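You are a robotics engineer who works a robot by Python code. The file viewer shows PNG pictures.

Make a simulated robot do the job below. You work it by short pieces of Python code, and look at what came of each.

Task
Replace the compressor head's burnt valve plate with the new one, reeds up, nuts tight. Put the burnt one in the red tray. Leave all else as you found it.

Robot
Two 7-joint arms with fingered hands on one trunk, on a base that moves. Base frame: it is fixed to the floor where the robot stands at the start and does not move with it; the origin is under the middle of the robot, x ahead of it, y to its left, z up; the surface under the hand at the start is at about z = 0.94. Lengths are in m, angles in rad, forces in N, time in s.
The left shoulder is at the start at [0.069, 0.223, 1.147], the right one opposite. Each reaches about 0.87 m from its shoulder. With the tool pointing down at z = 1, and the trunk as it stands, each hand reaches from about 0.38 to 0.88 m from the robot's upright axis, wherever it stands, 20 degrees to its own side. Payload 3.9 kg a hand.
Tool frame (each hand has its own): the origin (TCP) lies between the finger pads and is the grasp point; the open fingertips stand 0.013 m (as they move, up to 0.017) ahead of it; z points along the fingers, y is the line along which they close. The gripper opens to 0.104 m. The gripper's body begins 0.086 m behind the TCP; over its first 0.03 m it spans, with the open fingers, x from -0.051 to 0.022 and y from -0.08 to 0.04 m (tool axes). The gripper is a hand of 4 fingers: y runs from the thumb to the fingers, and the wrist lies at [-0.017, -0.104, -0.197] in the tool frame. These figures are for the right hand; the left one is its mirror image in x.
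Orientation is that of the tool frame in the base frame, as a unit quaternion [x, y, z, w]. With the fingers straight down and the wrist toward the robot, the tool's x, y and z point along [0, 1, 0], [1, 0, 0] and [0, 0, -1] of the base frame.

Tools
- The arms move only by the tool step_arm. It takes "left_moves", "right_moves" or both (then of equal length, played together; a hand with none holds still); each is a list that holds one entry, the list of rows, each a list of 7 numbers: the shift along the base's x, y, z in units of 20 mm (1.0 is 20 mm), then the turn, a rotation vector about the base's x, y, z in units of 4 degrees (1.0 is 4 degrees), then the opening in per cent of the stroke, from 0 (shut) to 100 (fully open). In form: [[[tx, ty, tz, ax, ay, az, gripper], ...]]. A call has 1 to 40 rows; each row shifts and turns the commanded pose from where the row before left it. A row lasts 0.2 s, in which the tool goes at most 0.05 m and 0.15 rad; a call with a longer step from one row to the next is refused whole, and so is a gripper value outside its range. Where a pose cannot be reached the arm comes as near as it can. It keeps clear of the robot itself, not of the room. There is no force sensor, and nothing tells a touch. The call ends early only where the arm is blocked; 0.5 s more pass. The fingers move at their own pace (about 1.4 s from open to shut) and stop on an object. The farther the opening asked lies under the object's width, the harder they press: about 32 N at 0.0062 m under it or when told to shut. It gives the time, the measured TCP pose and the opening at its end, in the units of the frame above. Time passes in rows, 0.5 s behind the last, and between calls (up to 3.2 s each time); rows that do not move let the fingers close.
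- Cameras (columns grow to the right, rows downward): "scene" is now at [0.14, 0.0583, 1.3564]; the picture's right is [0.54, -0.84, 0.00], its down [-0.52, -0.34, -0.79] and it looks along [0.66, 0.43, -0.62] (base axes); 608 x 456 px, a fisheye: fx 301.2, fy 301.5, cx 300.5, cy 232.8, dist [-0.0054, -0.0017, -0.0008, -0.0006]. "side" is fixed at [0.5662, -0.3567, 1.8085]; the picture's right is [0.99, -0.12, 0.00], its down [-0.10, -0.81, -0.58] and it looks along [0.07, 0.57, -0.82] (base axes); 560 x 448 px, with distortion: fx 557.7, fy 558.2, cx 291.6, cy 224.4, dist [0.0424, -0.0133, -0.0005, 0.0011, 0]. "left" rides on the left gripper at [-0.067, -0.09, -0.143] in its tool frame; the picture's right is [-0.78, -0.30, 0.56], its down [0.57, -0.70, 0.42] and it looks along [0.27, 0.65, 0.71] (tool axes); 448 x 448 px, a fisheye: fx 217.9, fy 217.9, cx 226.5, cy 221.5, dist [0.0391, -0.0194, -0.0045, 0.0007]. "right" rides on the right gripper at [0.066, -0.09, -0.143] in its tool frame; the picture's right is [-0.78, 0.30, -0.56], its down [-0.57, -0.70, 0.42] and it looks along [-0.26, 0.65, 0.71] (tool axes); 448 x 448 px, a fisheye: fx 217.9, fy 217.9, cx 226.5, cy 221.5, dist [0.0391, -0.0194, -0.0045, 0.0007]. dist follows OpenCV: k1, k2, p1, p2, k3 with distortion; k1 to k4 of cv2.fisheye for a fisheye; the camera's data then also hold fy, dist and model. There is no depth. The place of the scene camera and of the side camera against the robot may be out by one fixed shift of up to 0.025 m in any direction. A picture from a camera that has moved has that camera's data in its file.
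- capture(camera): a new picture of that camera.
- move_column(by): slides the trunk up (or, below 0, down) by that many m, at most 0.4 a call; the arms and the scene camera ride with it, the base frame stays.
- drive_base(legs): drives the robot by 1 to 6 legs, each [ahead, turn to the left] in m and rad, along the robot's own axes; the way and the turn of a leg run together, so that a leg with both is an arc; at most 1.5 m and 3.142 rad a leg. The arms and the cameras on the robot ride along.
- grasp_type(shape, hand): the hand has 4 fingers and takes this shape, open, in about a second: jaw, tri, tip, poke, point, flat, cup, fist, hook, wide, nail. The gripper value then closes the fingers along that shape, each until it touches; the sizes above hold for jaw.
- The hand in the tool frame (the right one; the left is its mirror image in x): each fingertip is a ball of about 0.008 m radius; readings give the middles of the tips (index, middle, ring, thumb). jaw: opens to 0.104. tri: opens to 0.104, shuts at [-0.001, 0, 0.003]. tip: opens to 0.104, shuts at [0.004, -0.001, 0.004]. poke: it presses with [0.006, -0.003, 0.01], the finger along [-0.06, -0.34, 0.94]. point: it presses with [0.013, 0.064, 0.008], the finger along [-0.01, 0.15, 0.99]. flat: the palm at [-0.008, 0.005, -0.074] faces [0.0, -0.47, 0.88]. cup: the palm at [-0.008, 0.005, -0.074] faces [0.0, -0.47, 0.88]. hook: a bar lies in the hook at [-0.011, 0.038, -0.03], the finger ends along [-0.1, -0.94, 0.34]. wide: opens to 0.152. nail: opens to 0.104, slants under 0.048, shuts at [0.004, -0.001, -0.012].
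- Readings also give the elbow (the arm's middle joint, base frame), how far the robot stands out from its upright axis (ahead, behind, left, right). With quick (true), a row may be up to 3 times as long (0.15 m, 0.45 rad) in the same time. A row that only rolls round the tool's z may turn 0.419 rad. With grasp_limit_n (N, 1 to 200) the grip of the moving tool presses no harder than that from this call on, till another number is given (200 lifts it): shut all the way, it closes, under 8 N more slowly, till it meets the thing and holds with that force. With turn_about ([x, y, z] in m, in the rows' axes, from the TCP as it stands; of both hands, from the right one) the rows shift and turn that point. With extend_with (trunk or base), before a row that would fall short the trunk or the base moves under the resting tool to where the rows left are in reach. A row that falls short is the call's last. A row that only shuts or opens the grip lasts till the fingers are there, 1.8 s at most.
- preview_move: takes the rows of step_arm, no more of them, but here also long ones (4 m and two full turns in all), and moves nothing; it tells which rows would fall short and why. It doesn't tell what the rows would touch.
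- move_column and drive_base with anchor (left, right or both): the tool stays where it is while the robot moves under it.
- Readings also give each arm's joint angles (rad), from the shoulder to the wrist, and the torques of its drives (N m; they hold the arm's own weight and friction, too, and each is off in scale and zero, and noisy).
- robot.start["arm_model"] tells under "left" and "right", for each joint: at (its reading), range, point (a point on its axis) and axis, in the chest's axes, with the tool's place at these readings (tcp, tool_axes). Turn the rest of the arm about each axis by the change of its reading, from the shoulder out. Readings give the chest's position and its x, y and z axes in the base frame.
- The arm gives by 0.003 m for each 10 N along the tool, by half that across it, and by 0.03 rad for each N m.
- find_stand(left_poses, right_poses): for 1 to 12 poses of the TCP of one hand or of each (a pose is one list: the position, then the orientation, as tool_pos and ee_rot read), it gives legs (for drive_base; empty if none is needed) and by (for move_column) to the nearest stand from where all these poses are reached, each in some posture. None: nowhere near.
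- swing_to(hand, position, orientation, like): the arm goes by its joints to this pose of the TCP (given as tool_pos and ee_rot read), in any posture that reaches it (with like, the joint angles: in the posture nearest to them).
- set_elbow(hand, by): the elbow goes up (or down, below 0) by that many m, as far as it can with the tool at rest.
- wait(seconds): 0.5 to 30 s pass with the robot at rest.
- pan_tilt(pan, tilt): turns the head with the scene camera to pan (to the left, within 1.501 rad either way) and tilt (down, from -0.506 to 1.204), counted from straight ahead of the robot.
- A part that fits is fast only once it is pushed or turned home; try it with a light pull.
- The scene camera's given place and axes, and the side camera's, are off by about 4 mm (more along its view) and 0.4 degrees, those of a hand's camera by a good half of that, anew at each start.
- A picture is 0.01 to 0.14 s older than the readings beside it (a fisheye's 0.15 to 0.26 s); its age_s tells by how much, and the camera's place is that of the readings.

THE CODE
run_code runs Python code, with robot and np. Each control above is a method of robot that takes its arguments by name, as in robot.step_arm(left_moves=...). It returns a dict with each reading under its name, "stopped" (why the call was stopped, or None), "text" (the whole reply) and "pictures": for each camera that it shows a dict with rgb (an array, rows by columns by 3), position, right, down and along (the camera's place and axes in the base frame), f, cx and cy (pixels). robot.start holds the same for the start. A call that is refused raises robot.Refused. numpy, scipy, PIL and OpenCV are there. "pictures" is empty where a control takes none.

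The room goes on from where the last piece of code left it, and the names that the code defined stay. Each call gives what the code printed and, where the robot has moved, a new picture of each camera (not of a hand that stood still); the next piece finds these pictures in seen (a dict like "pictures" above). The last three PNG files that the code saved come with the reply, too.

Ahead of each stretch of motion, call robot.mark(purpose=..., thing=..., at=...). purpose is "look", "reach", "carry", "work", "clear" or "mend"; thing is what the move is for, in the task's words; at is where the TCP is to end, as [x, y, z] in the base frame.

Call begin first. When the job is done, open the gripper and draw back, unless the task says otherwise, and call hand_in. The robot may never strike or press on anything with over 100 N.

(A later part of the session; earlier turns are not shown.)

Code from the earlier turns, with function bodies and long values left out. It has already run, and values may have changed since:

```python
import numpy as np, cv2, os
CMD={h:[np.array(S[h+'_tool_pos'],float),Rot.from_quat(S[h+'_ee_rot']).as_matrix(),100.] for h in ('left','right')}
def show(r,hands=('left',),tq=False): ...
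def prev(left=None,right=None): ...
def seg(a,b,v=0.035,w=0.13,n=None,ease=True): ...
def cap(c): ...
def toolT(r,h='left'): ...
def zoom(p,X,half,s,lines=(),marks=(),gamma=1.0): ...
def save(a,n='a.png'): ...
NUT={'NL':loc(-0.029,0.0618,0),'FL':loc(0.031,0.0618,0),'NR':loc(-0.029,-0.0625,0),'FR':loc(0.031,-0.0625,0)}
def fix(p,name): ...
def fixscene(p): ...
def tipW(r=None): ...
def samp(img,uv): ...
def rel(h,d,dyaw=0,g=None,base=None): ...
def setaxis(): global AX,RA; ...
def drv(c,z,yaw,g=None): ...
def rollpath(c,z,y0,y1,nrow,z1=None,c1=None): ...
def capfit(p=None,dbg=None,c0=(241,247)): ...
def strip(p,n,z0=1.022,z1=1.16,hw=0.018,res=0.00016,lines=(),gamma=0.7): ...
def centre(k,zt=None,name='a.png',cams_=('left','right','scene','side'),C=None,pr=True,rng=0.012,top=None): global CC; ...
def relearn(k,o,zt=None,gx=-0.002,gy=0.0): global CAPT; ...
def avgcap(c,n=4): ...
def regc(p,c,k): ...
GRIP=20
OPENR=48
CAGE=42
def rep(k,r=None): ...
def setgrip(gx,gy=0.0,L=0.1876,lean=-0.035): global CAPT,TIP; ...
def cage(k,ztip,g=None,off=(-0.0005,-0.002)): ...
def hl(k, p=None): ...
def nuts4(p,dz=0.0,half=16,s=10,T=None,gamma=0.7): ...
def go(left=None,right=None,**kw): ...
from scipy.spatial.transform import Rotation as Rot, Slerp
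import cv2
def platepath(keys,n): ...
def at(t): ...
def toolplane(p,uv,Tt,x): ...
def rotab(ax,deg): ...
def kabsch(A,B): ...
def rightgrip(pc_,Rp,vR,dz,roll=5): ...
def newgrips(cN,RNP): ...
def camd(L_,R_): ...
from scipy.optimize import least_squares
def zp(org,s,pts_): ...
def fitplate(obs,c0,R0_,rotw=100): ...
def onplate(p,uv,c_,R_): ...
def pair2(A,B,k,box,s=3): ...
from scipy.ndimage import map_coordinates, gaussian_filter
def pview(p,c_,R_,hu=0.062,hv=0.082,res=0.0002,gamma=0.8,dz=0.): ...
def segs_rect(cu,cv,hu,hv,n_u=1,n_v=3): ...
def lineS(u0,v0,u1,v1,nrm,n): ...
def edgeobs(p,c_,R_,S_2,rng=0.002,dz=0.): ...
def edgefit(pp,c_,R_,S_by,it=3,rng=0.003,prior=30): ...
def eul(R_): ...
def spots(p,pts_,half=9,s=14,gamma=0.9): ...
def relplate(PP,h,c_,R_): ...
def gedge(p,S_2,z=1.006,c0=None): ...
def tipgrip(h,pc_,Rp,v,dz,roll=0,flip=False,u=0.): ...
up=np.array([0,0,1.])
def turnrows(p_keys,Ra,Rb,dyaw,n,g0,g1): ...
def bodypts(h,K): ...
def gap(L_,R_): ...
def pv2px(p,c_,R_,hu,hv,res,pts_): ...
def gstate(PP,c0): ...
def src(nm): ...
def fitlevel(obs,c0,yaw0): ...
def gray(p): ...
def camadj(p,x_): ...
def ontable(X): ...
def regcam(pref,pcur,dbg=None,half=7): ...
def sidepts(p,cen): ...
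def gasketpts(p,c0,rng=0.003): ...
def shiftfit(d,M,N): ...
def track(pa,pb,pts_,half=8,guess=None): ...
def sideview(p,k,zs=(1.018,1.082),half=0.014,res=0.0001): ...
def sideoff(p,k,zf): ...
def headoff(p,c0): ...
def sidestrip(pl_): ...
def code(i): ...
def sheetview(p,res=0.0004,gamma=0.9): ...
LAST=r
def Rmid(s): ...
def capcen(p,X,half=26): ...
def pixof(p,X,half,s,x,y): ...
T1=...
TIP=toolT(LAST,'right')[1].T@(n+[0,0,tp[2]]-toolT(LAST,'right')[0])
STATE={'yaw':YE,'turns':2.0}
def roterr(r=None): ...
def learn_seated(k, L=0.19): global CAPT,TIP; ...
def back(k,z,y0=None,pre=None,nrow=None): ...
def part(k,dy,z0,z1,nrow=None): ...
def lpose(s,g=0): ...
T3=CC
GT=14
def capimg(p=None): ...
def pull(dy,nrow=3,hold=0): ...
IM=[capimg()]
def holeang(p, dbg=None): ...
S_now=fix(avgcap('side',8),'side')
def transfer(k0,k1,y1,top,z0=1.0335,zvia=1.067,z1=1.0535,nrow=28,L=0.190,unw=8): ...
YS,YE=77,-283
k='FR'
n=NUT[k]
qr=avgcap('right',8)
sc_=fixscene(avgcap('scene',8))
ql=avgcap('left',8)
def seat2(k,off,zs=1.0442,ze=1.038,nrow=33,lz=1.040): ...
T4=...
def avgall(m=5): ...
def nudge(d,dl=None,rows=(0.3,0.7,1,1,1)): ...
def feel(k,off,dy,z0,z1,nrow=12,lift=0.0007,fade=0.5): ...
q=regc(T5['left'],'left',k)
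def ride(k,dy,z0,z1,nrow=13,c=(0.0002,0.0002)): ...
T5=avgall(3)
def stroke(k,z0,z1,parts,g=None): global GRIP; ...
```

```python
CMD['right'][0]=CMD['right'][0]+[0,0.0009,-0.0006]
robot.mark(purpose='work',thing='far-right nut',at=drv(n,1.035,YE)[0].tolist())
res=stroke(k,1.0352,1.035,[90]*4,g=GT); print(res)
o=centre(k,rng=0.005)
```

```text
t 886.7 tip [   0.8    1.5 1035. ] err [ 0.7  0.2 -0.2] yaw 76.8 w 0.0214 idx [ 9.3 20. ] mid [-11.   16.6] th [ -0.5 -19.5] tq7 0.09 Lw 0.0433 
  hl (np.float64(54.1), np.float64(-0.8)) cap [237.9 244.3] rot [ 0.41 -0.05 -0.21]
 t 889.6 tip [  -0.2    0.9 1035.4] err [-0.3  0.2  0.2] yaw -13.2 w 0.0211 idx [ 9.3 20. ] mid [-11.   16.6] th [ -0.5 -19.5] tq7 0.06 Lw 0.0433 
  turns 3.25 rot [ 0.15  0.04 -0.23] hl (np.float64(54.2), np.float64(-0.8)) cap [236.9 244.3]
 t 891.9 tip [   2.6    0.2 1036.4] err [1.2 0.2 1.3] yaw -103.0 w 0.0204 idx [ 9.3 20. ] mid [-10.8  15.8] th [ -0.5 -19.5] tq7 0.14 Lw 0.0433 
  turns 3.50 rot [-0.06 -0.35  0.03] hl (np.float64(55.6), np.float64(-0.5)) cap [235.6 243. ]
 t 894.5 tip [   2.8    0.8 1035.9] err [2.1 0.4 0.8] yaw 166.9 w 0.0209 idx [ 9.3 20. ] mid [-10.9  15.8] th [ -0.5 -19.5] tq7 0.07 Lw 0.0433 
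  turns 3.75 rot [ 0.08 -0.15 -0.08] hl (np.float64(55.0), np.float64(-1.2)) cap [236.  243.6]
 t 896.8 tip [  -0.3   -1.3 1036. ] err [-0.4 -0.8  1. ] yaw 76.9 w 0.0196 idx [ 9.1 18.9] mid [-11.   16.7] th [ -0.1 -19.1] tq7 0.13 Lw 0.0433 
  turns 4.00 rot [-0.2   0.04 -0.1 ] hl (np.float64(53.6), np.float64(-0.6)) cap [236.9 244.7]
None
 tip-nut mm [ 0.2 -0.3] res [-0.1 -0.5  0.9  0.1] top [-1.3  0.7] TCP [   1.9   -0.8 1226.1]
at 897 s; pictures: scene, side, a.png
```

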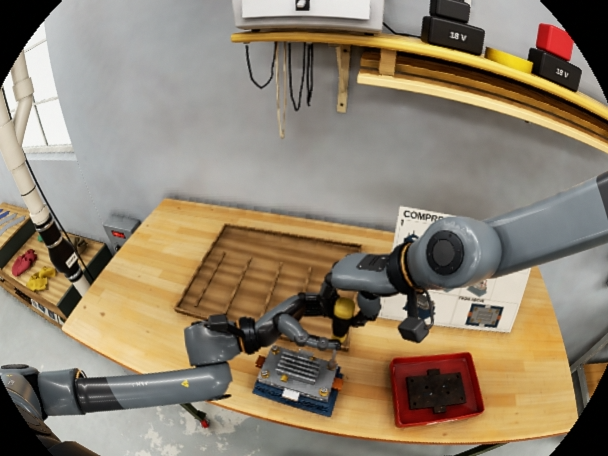

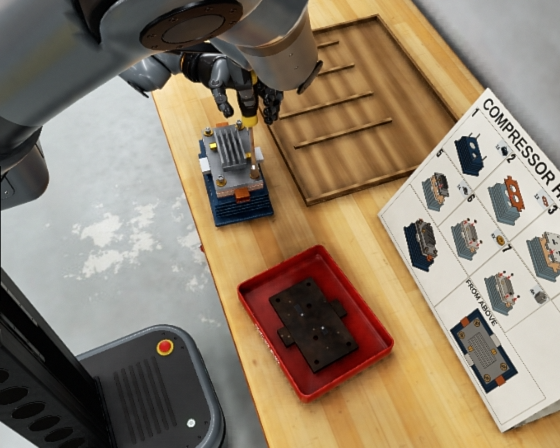

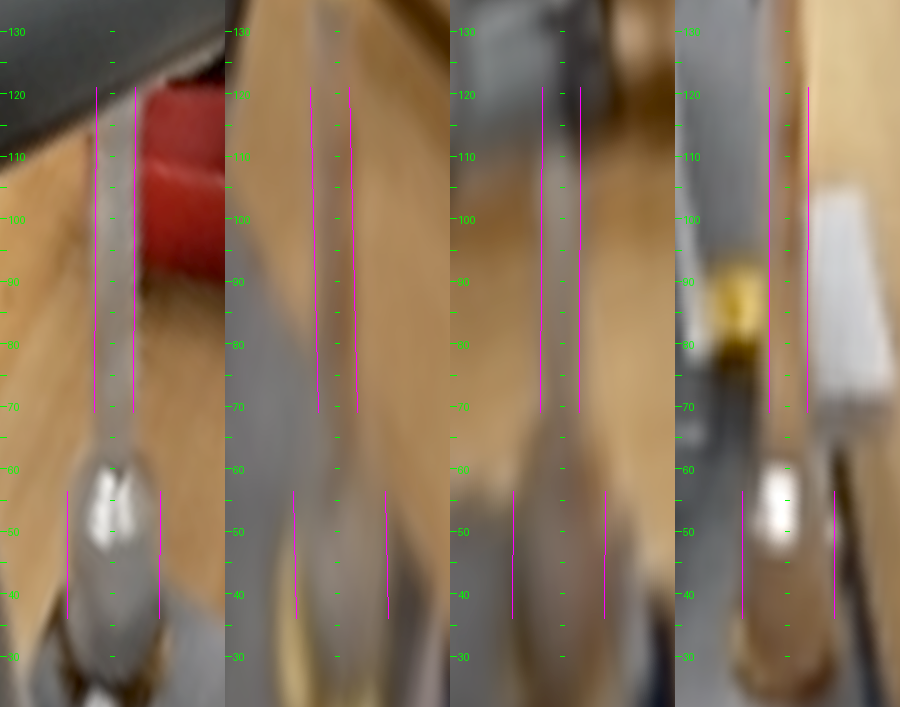

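```python
def stroke(k,z0,z1,parts,g=None,pre=None):
    global GRIP
    G0=GRIP
    if g is not None: GRIP=g
    try:
        ok=back(k,z0,pre=pre); c0=capfit()[0]; e0=roterr()[2]; done=0; tot=sum(parts); IM[:]=[capimg()]
        if not ok: return 'bad grip'
        for dy in parts:
            r=ride(k,dy,z0+(z1-z0)*done/tot,z0+(z1-z0)*(done+dy)/tot,nrow=max(4,int(np.ceil(dy/11)))); done+=dy; IM.append(capimg())
            c=capfit()[0]; e=roterr()[2]-e0; t7=r['right_joint torques'][-1]; th=r['right_fingertips'][3][0]*1e3
            if r['stopped'] or e>0.45 or t7>0.2 or th<-1.8 or (c-c0)@[0.7,0.7]>2.5: return 'resists e %.2f t7 %.2f th %.1f dc %s'%(e,t7,th,np.round(c-c0,1))
        return None
    finally: GRIP=G0
robot.mark(purpose='work',thing='far-right nut',at=drv(n,1.035,YE)[0].tolist())
res=stroke(k,1.0352,1.035,[90]*4,g=GT,pre=(0.0012,-0.0004)); print(res)
save(np.hstack(IM),'b.png')
o=centre(k,rng=0.005)
```

```text
t 908.0 tip [  -0.9    0.2 1035.7] err [-0.2 -0.8  0.5] yaw 76.8 w 0.0223 idx [ 8.7 20.5] mid [-10.5  19.3] th [ -0.8 -18. ] tq7 0.16 Lw 0.0436 
  hl (np.float64(53.5), np.float64(-0.6)) cap [241.9 245.9] rot [ 0.33  0.19 -0.21]
 t 910.2 tip [  -1.6   -0.6 1035.2] err [-2.1 -1.6  0. ] yaw -11.8 w 0.0203 idx [ 8.5 19.2] mid [-11.2  17.5] th [ -5.7 -18.2] tq7 0.72 Lw 0.0436 
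  turns 4.25 rot [ 0.26 -0.11  1.24] hl (np.float64(54.5), np.float64(-0.2)) cap [242.  249.6]
resists e 1.44 t7 0.72 th -5.7 dc [0.  3.7]
 tip-nut mm [ 0.6 -2.5] res [ 0.1 -1.7  1.4 -0.3] top [-2.2  2.5] TCP [  -1.3    0.1 1225.3]
at 910 s; pictures: scene, right, side, b.png, a.png
```

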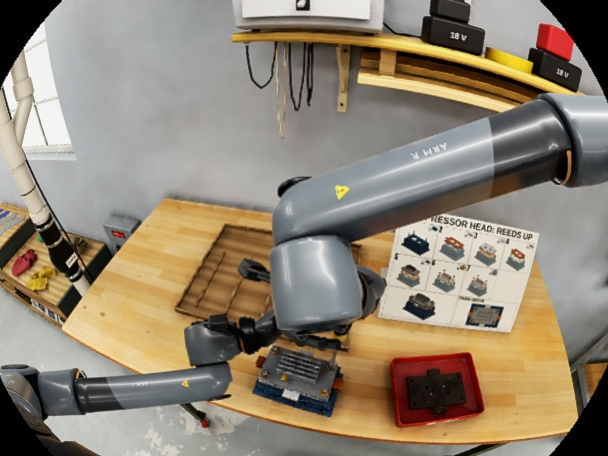

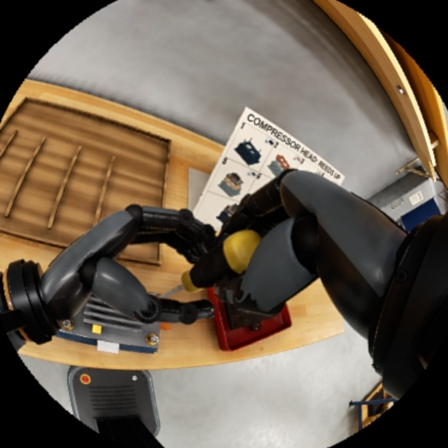

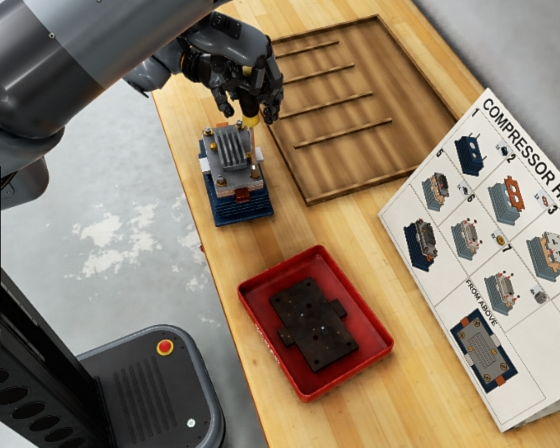

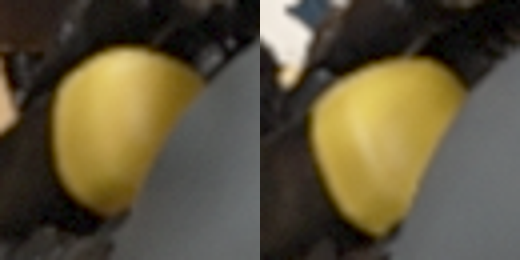

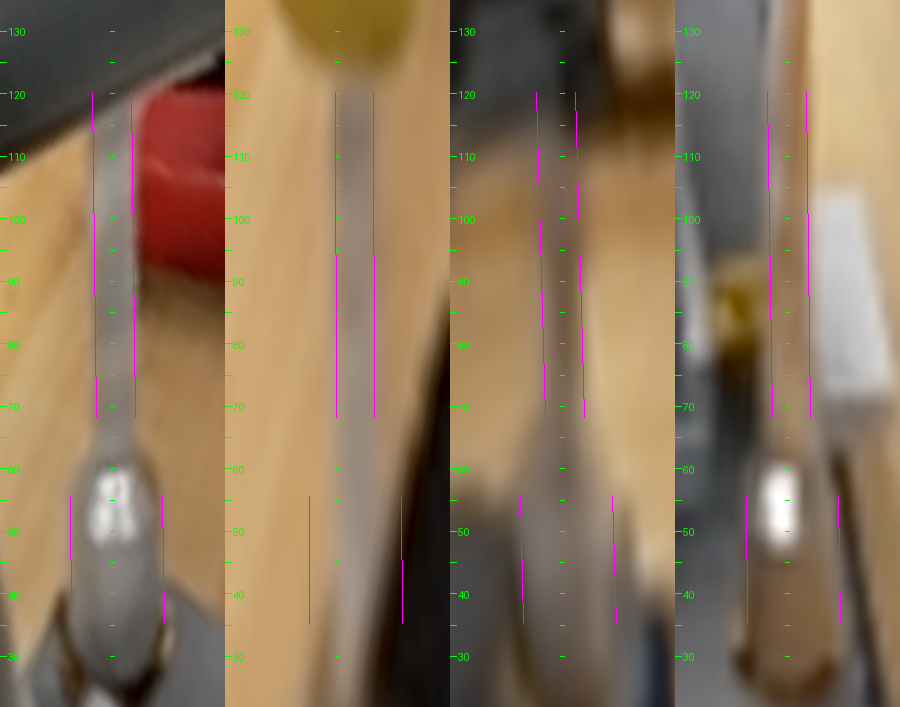

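```python
def holes(): 
    X=toolT(LAST,'right')[0]+[0,0,0.022]
    return np.hstack([zoom(cap('left'),X,32,4,gamma=0.55),cv2.resize(zoom(fix(avgcap('side',3),'side'),X,24,5,gamma=0.55),(256,256)),cv2.resize(zoom(fixscene(cap('scene')),X,24,5,gamma=0.55),(256,256)),cv2.resize(capimg(),(256,256))])
H0_=holes()
r=pull(18,nrow=2)
H1_=holes(); save(np.vstack([H0_,H1_]),'a.png')
o=centre(k,rng=0.005,name='b.png')
```

```text
t 911.0 tip [  -1.8    0.3 1034.8] err [-2.  -0.9 -0.4] yaw -29.9 w 0.0203 idx [ 8.8 20.6] mid [-10.8  16.3] th [  1.1 -19.4] tq7 0.76 Lw 0.0436 
   rot [ 0.23 -0.07  1.1 ] cap [237.  245.3] tq [-0.52, 0.92, 0.76]
 tip-nut mm [0.9 0.1] res [-0.8  0.3  0.2 -0. ] top [-0.2  3.7] TCP [  -1.     0.8 1224.9]
at 911 s; pictures: scene, right, side, a.png, b.png
```

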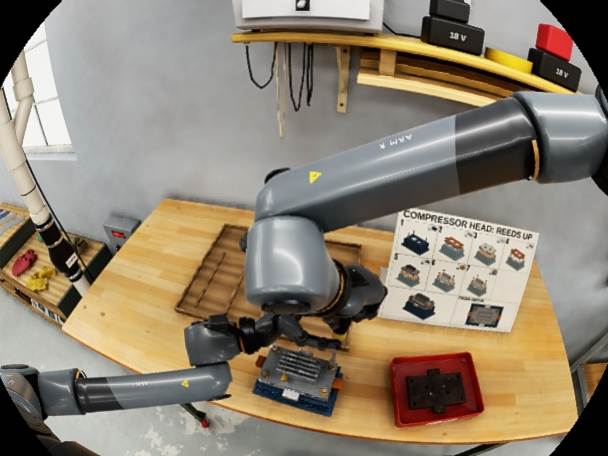

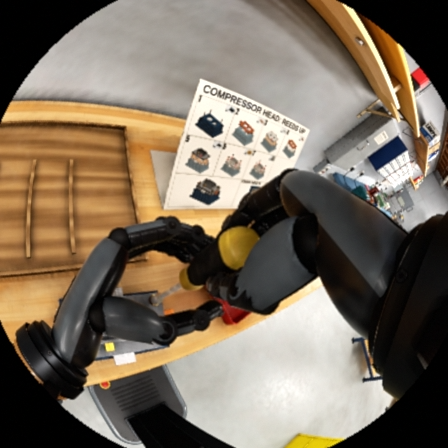

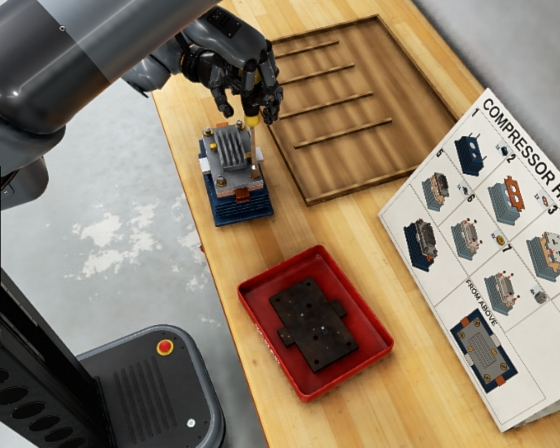

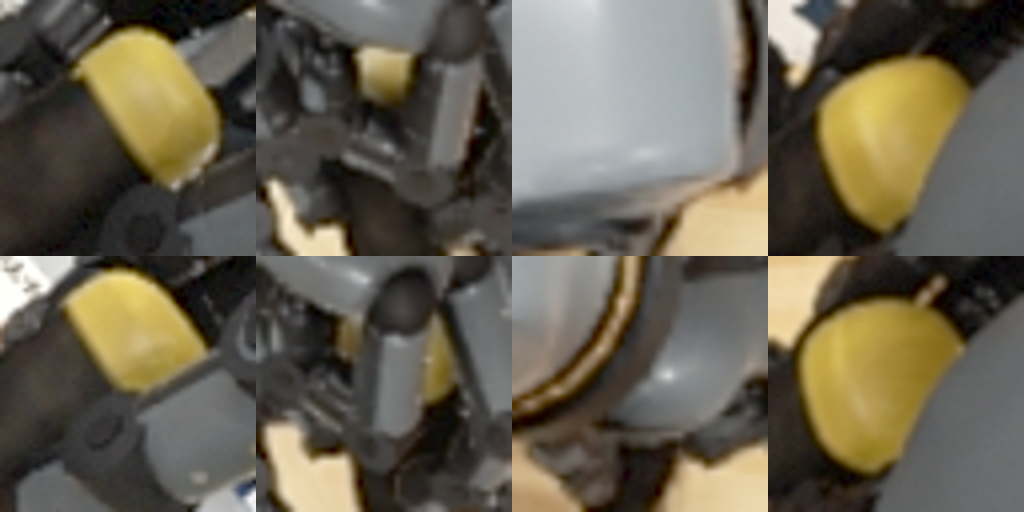

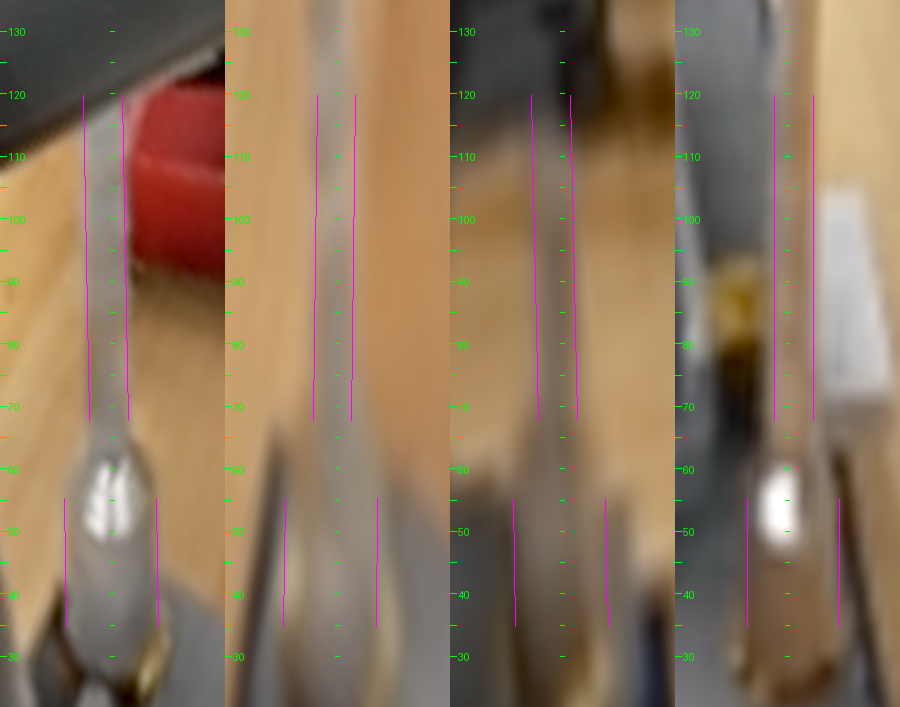

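```python
YS,YE=80,-278
Lp,Rp=transfer('FR','NR',YS,(-0.0008,0.0034),zvia=1.056,z1=1.0505,nrow=15,unw=12); t_=prev(Lp,Rp); print(len(Rp),t_.split('\n')[0][:400])
assert t_.startswith('every row')
robot.mark(purpose='carry',thing='nut driver',at=Rp[-1][0].tolist())
r=go(left=Lp,right=Rp,quick=True); k='NR'; n=NUT[k]; STATE.update(yaw=YS,turns=0.0); rep(k); show(r,('left','right'))
T5=avgall(4); o=centre(k,C=T5,cams_=('left','right','scene'),rng=0.008); print(hl(k),capfit())
save(np.vstack([nuts4(T5['right'],half=12,s=13),nuts4(T5['scene'],half=12,s=13),nuts4(T5['left'],half=12,s=13)]),'b.png')
```

```text
26 every row is in reach
 t 920.1 tip [  -0.2   -0.5 1050.9] err [-0.3 -0.3  0.4] yaw 79.8 w 0.0271 idx [ 9.2 19.5] mid [-11.1  24. ] th [ -0.3 -18.8] tq7 0.09 Lw 0.0452 
left pos [0.5227 0.2752 1.2086] err mm [ 0.2 -1.  -0.4] yaw 4.9 rot err [ 0.01 -0.23 -0.07] w 0.0452 t 920.1 stop None
right pos [0.523  0.2732 1.241 ] err mm [-0.3 -0.3  0.4] yaw 79.8 rot err [-0.05 -0.05 -0.21] w 0.0271 t 920.1 stop None
 tip-nut mm [-1.2  4.8] res [ 0.3  0.4 -1.4] top [4.9 1.5] TCP [  -0.8   -0.2 1241. ]
(np.float64(65.4), np.float64(-2.3)) (array([252.757 , 252.2849]), np.float64(1.9527881578434632))
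at 920 s; pictures: scene, right, left, side, a.png, b.png
```

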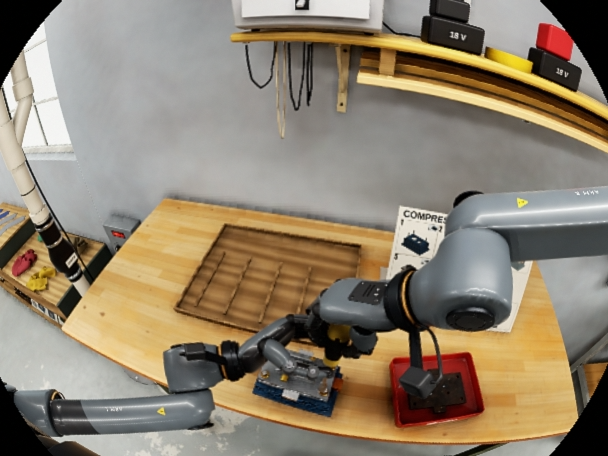

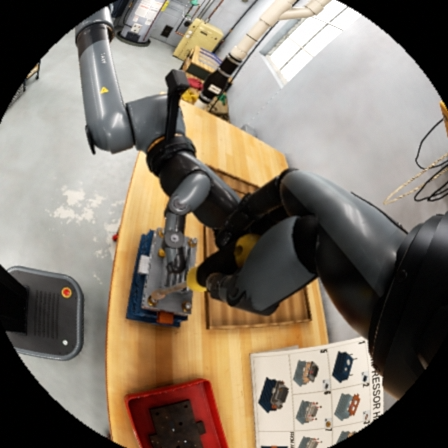

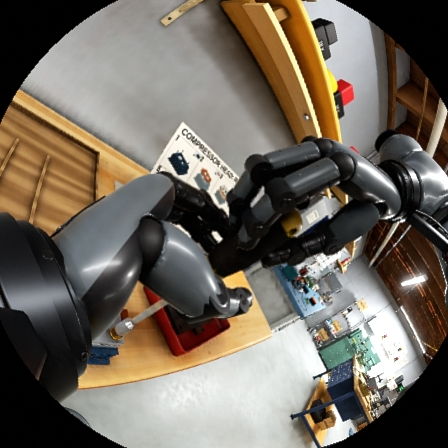

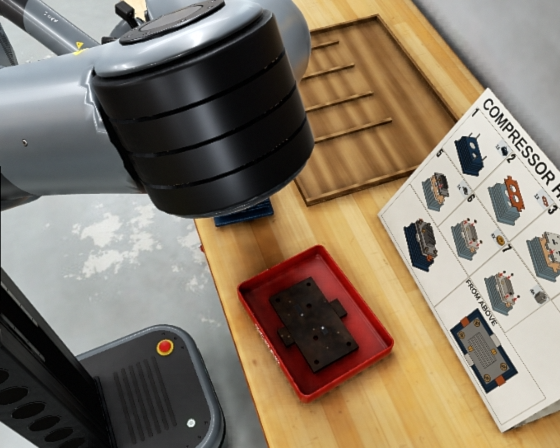

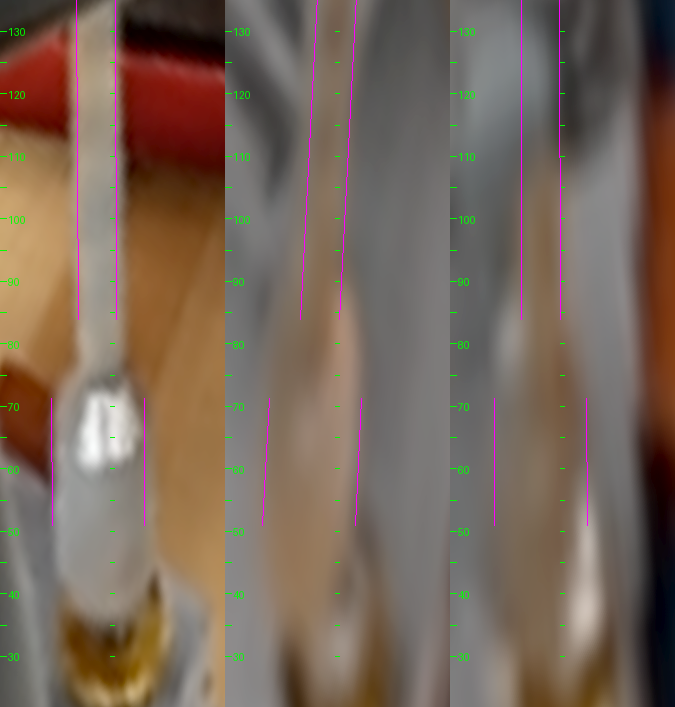

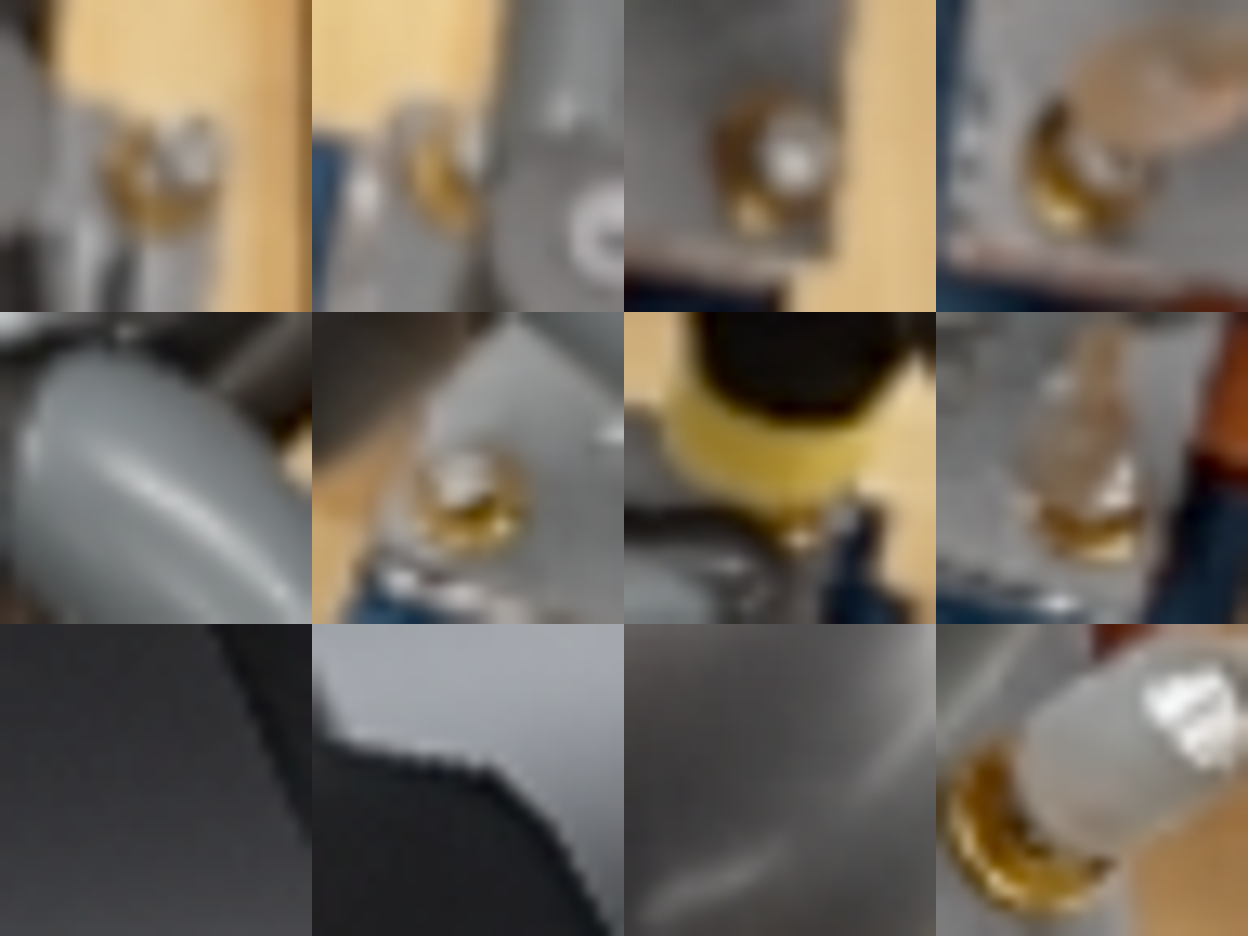

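```python
def replumb(k,tip,top,zt,ztop,dz=0.0,g=None):
    n=NUT[k]; A=n+[tip[0],tip[1],zt]; B=n+[top[0],top[1],ztop]; a0=(B-A)/np.linalg.norm(B-A); rv=np.cross(a0,up); plc,Rlc,_=CMD['left']; sh=n+[0,0,zt+dz]-A
    def lp(s,g=0):
        Rc=Rot.from_rotvec(rv*s).as_matrix(); return (A+sh*s+Rc@(plc-A),Rc@Rlc,g)
    p,R,g0=CMD['right']; g=GRIP if g is None else g; setgrip(-0.0005,L=0.190); e=drv(n,zt+dz,STATE['yaw'],g); cg=cage(k,zt+dz-0.004)
    Lp=[lp(0),lp(0),lp(0.35),lp(0.8),lp(1),lp(1),lp(1),lp(1),lp(1),lp(1,CAGE)]+seg(lp(1,CAGE),cg,n=2)+[cg]
    Rp=[(p,R,g0),(p,R,OPENR)]+seg((p,R,OPENR),(e[0],e[1],OPENR),n=3)+[(e[0],e[1],OPENR-12)]+[e]*7
    r=go(left=Lp,right=Rp); rep(k); return r
robot.mark(purpose='mend',thing='nut driver',at=drv(n,1.049,YS)[0].tolist())
r=replumb(k,(-0.0012,0.0043),(0.0052,0.0012),1.0503,1.241,dz=-0.0012)
T5=avgall(4); o=centre(k,C=T5,cams_=('left','right','scene'),rng=0.008); print(hl(k),capfit())
```

```text
t 927.3 tip [   0.2    0.8 1049.9] err [0.1 1.  0.8] yaw 79.8 w 0.0268 idx [ 9.2 21.8] mid [-10.8  22.3] th [ -0.4 -20. ] tq7 0.04 Lw 0.0435 
 tip-nut mm [-7.5  3.2] res [-0.1 -0.1  0.3] top [-0.9  0.9] TCP [  -0.4    1.1 1240. ]
(np.float64(59.1), np.float64(3.0)) (array([249.013 , 247.3696]), np.float64(2.4858165717374456))
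at 927 s; pictures: scene, left, side, a.png
```

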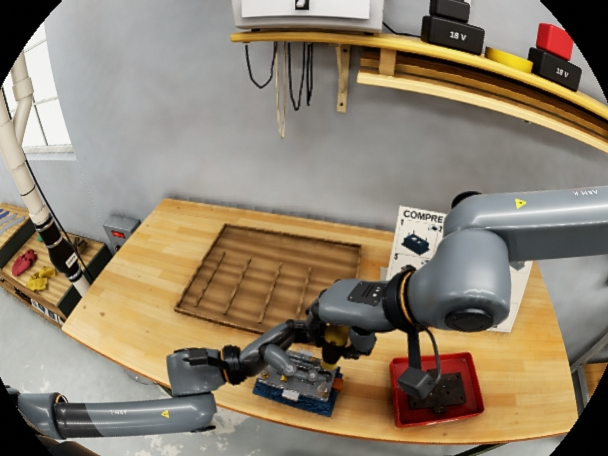

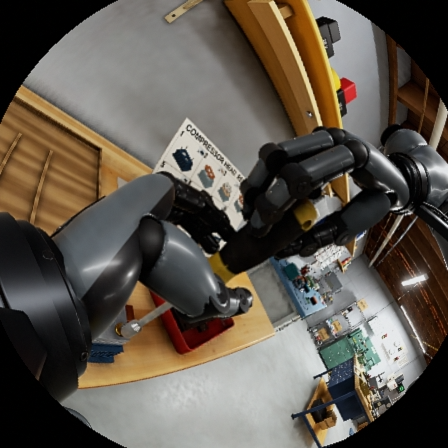

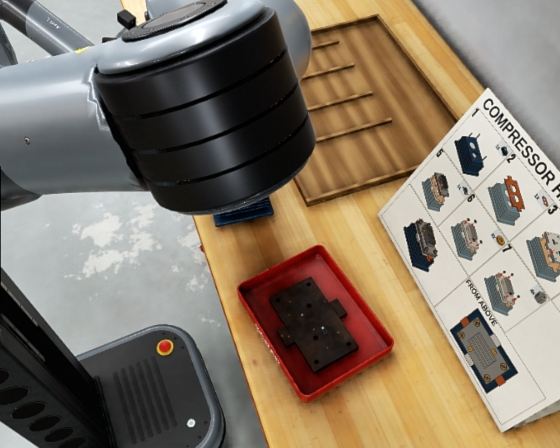

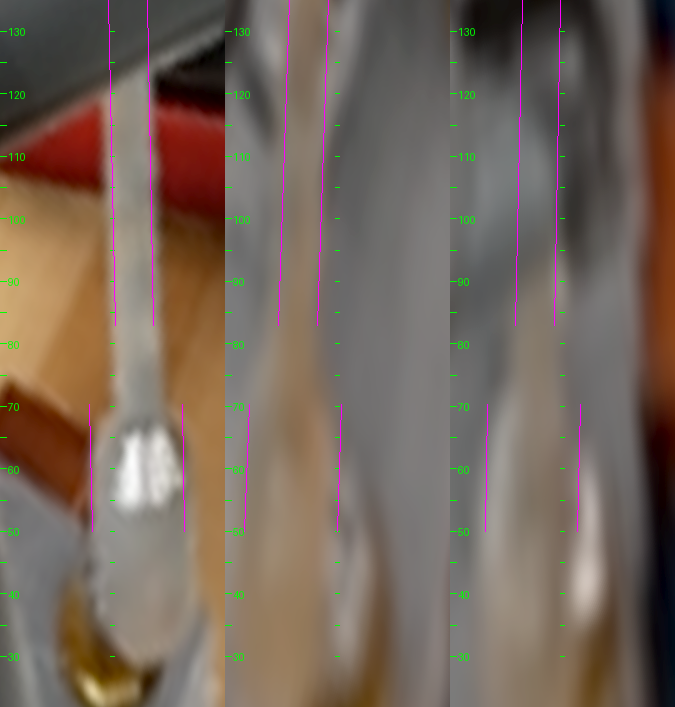

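```python
print(k,STATE,YS,YE,GRIP,TIP,LAST['clock']); rep(k); show(LAST,('left','right'))
T5=avgall(6); o=centre(k,C=T5,cams_=('left','right','scene'),rng=0.012); print(hl(k))
dbg=[]; print(capfit(T5['right'],dbg))
save(np.hstack([dbg[0],cv2.resize(zoom(T5['left'],n+[0,0,1.045],24,8,gamma=0.7),(375,375)),cv2.resize(zoom(T5['right'],n+[0,0,1.045],14,14,gamma=0.7),(375,375)),cv2.resize(zoom(T5['scene'],n+[0,0,1.045],14,14,gamma=0.7),(375,375))]),'b.png')
```

```text
NR {'yaw': 80, 'turns': 0.0} 80 -278 20 [-0.0005 -0.0067  0.19  ] 927.3
 t 927.3 tip [   0.2    0.8 1049.9] err [0.1 1.  0.8] yaw 79.8 w 0.0268 idx [ 9.2 21.8] mid [-10.8  22.3] th [ -0.4 -20. ] tq7 0.04 Lw 0.0435 
left pos [0.521  0.2741 1.1941] err mm [-1.5 -2.1 -1. ] yaw 4.8 rot err [ 0.   -0.11 -0.19] w 0.0435 t 927.3 stop None
right pos [0.5234 0.2745 1.24  ] err mm [0.1 1.  0.8] yaw 79.8 rot err [-0.05 -0.05 -0.21] w 0.0268 t 927.3 stop None
 tip-nut mm [-7.6  3.3] res [-0.2 -0.2  0.4] top [-0.9  0.9] TCP [  -0.4    1.1 1240. ]
(np.float64(59.2), np.float64(3.0))
(array([249.078 , 247.3381]), np.float64(2.4679396513021366))
at 927 s; pictures: a.png, b.png
```

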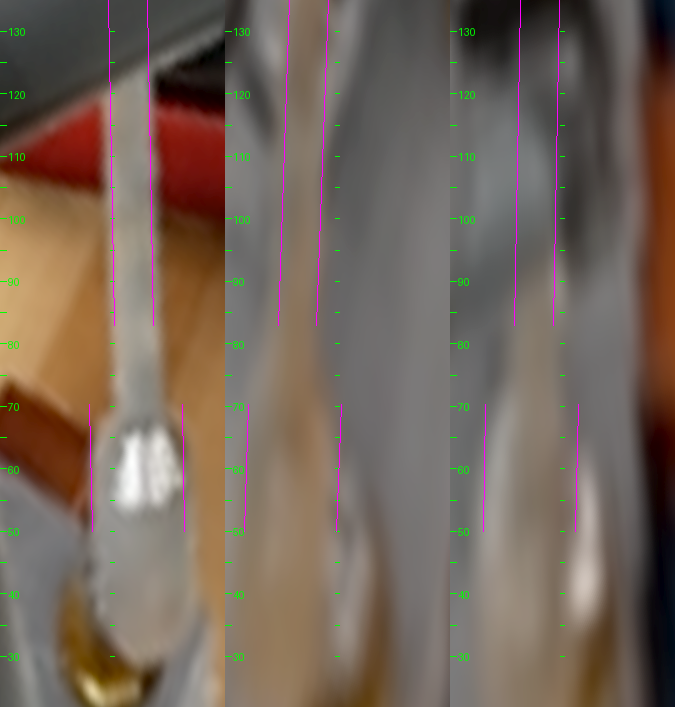

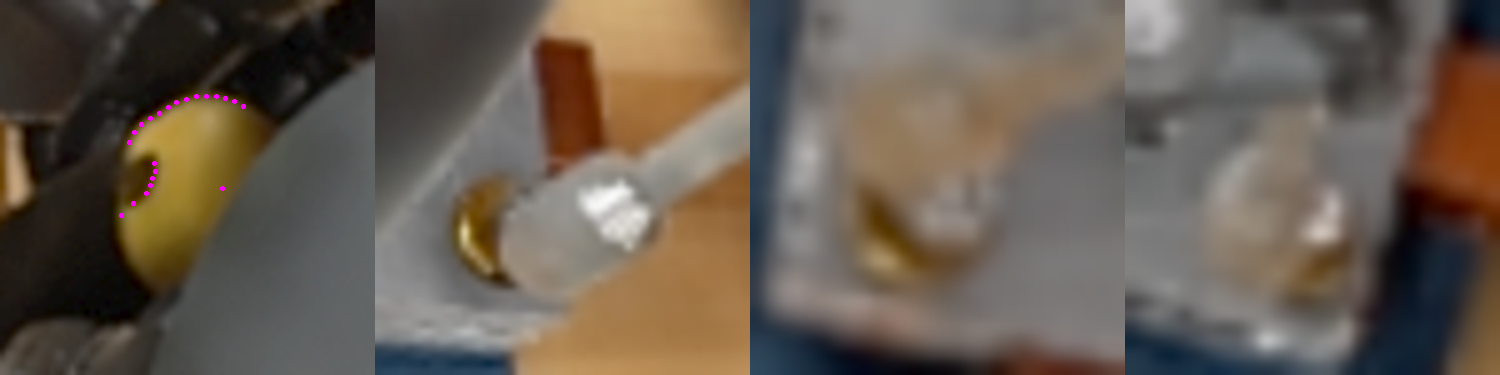

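```python
def capfit(p=None,dbg=None,c0=(243,247)):
    p=cap('right') if p is None else p
    a=p['rgb'].astype(float); Y=gaussian_filter((a[...,0]+a[...,1])/2-a[...,2],0.6); c=np.array(c0,float)
    for it in range(4):
        ang=np.radians(np.arange(150,290,5)); rr=np.arange(6,32,0.2); pts=[]
        for t in ang:
            d=np.array([np.cos(t),np.sin(t)]); v=samp(Y,c+rr[:,None]*d); lev=np.median(v[:20])*0.5; j=np.argmax(v<lev)
            if j>0: pts.append(c+d*rr[j])
        pts=np.array(pts); G=np.stack(np.meshgrid(np.arange(-9,9,0.5),np.arange(-9,9,0.5)),-1).reshape(-1,2)+c
        E=np.linalg.norm(pts[None]-G[:,None],axis=2)-19.0; c=G[np.argmax(np.exp(-E**2/0.8).sum(1)-0.5*(E>1.5).sum(1))]
        inl=np.abs(np.linalg.norm(pts-c,axis=1)-19)<1.2
        o_=least_squares(lambda x:np.linalg.norm(pts[inl]-x,axis=1)-19.0,c); c=o_.x
    return c,np.sqrt(np.mean(o_.fun**2))
print(capfit(T5['right']),capfit(T3['right']),capfit(T1['right']))
relearn(k,np.array([-0.0075,0.0032]),zt=1.0478,gx=-0.0005,gy=0.0); print(TIP,AX)
p,R,g=CMD['right']; dcm=((p+R@TIP)-tipW()); tgt=drv(n,1.0475,YS); tgt=(tgt[0]+dcm*[0.5,0.5,1],tgt[1],GRIP)
Rp=seg((p,R,g),tgt,n=4); Rp=[(a+up*h,b,c) for (a,b,c),h in zip(Rp,(0.001,0.0012,0.0008,0))]+[tgt]*2
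robot.mark(purpose='reach',thing='near-right nut',at=tgt[0].tolist())
r=go(left=seg(tuple(CMD['left']),cage(k,1.042),n=4),right=Rp); rep(k)
T5=avgall(5); o=centre(k,C=T5,cams_=('left','right','scene'),rng=0.006); print(hl(k),capfit())
```

```text
(array([246.4526, 248.0592]), np.float64(0.31379491186861996)) (array([240.89  , 245.4936]), np.float64(0.6115462942203657)) (array([244.5368, 243.5098]), np.float64(0.39805601417801334))
[ 0.0075 -0.0057  0.1921] [ 0.0417 -0.0298  0.9987]
 t 928.5 tip [   0.2   -1.3 1046.9] err [ 1.5 -1.   0.1] yaw 80.0 w 0.0268 idx [ 9.2 21.8] mid [-10.8  22.3] th [ -0.4 -20. ] tq7 0.04 Lw 0.0435 
 tip-nut mm [-2.5 -0.3] res [ 0.   0.  -0.1] top [ 2.1 -3.4] TCP [   0.9   -1.3 1239.2]
(np.float64(65.5), np.float64(1.4)) (array([246.3948, 248.2219]), np.float64(0.2634202332531719))
at 929 s; pictures: scene, left, side, a.png
```

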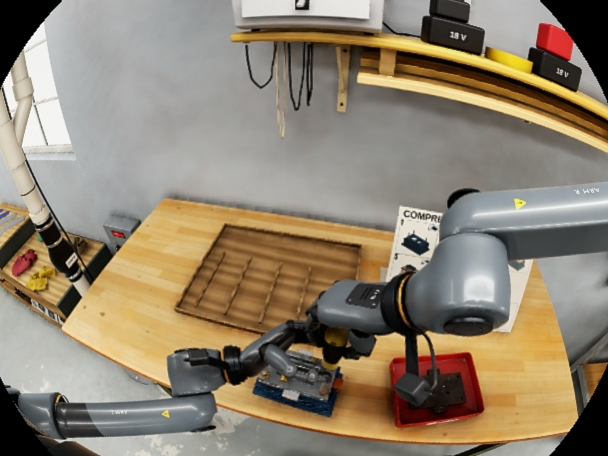

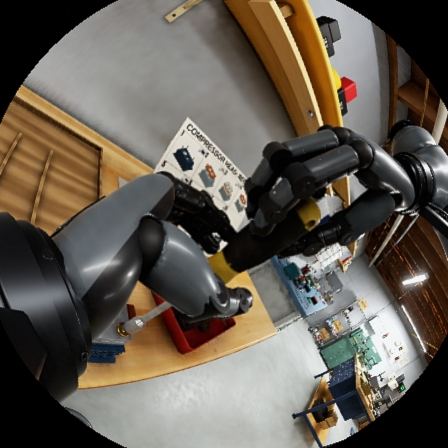

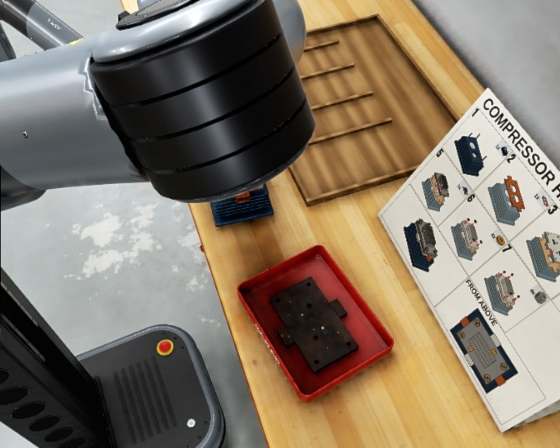

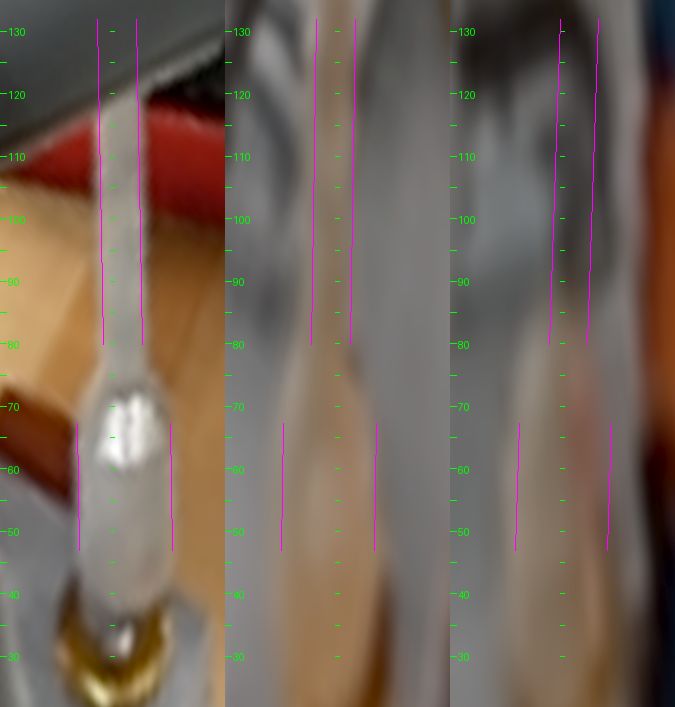

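```python
def axstrip(p,c,k,z1=1.062):
    return cv2.resize(strip(regc(p,c,k),NUT[k],z0=1.018,z1=z1,hw=0.012,res=0.00008,lines=[[(0,1.018),(0,z1)]]),None,fx=1,fy=1)
save(np.hstack([axstrip(ql,'left','NR'),axstrip(T4['left'],'left','NR'),axstrip(qr,'right','NR'),axstrip(sc_,'scene','NR'),axstrip(S_now,'side','NR'),axstrip(T5['left'],'left','NR')]),'a.png')
for nm,p in (('left',ql),('right',qr),('scene',sc_),('side',S_now),('leftnow',T5['left']),('rightnow',T5['right'])):
    d=n-p['position']; e=np.cross(d,up); print(nm,np.round(e[:2]/np.linalg.norm(e),2))
```

```text
left [-0.96 -0.29]
right [ 0.94 -0.34]
scene [ 0.21 -0.98]
side [1.   0.07]
leftnow [-0.79 -0.61]
rightnow [ 0.68 -0.73]
at 929 s; pictures: a.png
```

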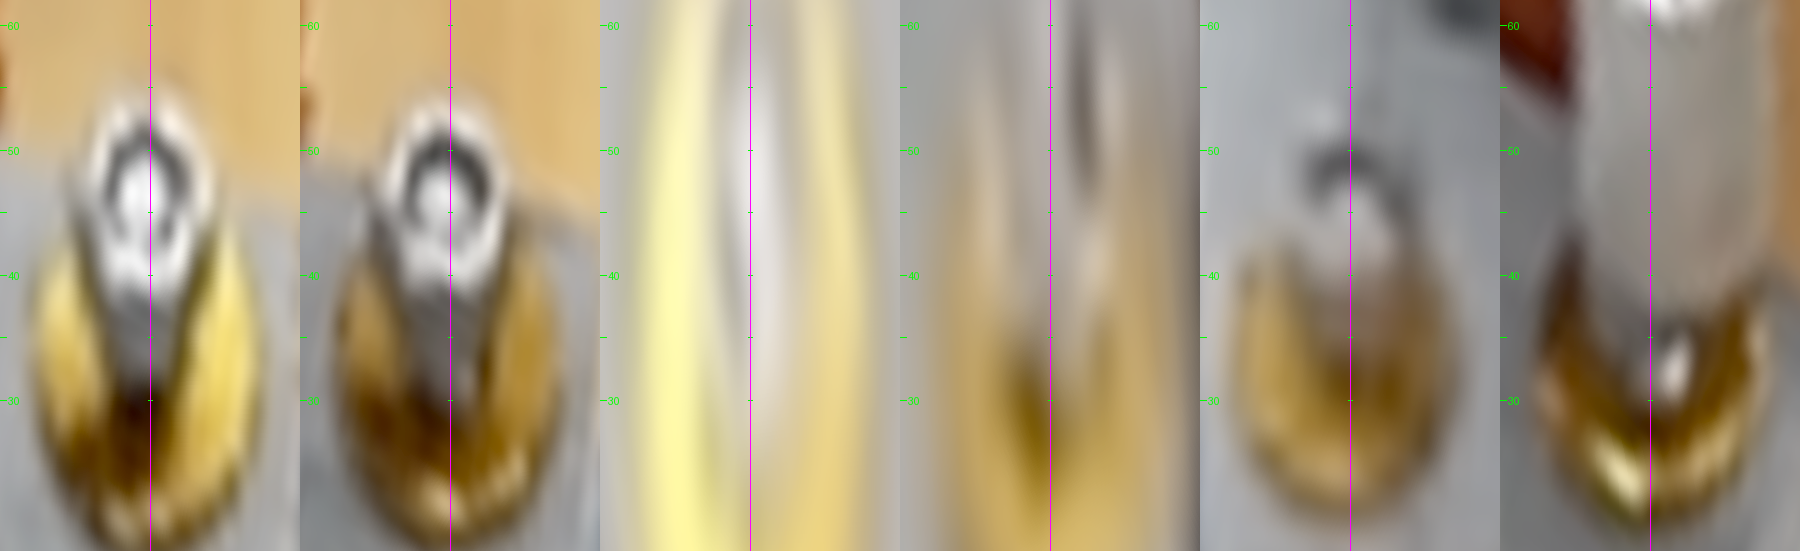

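```python
d=np.array([0.0027,0.0006,0])
Rp=[rel('right',d*s+[0,0,z]) for s,z in ((0.6,0),(1,-0.0003),(1,-0.001),(1,-0.0016),(1,-0.0016),(1,-0.0016))]
robot.mark(purpose='reach',thing='near-right nut',at=Rp[-1][0].tolist())
r=go(right=Rp); rep(k)
T5=avgall(5); o=centre(k,C=T5,cams_=('left','right','scene'),rng=0.006); print(hl(k),capfit())
```

```text
t 929.9 tip [   0.9    0.1 1044.9] err [-0.5 -0.2 -0.3] yaw 80.0 w 0.0271 idx [ 9.2 21.8] mid [-10.8  22.3] th [ -0.4 -20. ] tq7 0.07 Lw 0.0435 
 tip-nut mm [0.2 0.5] res [ 0.2  0.2 -0.6] top [ 3.7 -1.8] TCP [   1.6    0.1 1237.2]
(np.float64(64.2), np.float64(-1.2)) (array([246.367 , 248.1453]), np.float64(0.3134392927786725))
at 930 s; pictures: scene, side, a.png
```

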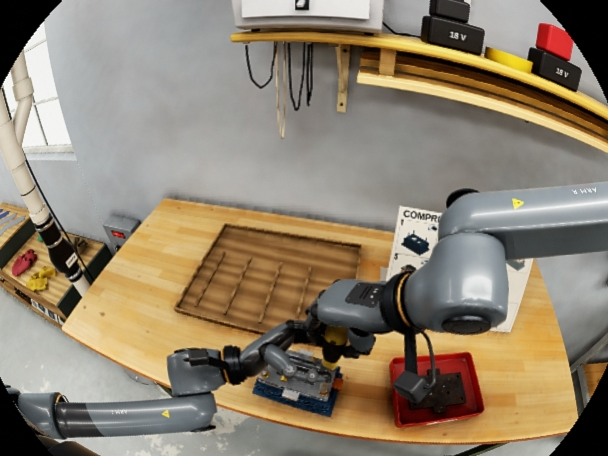

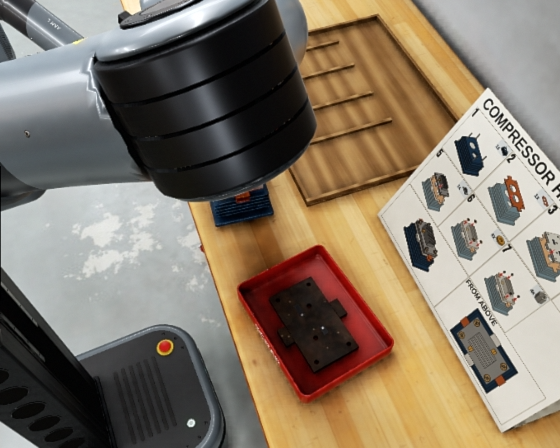

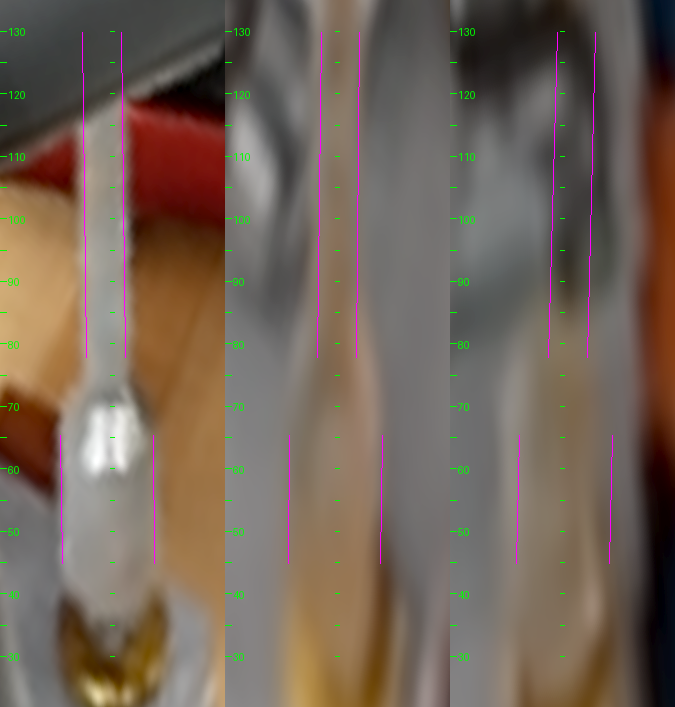

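```python
relearn(k,np.array([0.0002,0.0004]),zt=1.0447,gx=-0.002,gy=-0.0005); print(TIP,AX,(CMD['right'][0]+CMD['right'][1]@TIP-n)*1e3)
robot.mark(purpose='work',thing='near-right nut',at=drv(n,1.039,YE)[0].tolist())
r=ride(k,130,1.0444,1.0418,nrow=15,c=(0.0002,0.0002))
T5=avgall(3); o=centre(k,rng=0.008,C=T5)
```

```text
[ 0.0083 -0.0055  0.1922] [ 0.0532 -0.0261  0.9982] [   1.9067    0.5139 1044.9603]
 t 933.4 tip [   0.5   -1.2 1044.8] err [-1.  -0.7  3. ] yaw -50.3 w 0.0261 idx [ 9.2 21.8] mid [-10.8  22.3] th [ -0.9 -18.9] tq7 0.06 Lw 0.0435 
  turns 0.36 rot [-0.19 -0.39 -0.32] hl (np.float64(71.1), np.float64(-0.6)) cap [246.6 247.7]
 tip-nut mm [ 3.9 -4.5] res [ 0.1 -0.3 -0.1 -0.1] top [ 0.8 -0.4] TCP [   1.1    0.4 1237.3]
at 933 s; pictures: scene, right, side, a.png
```

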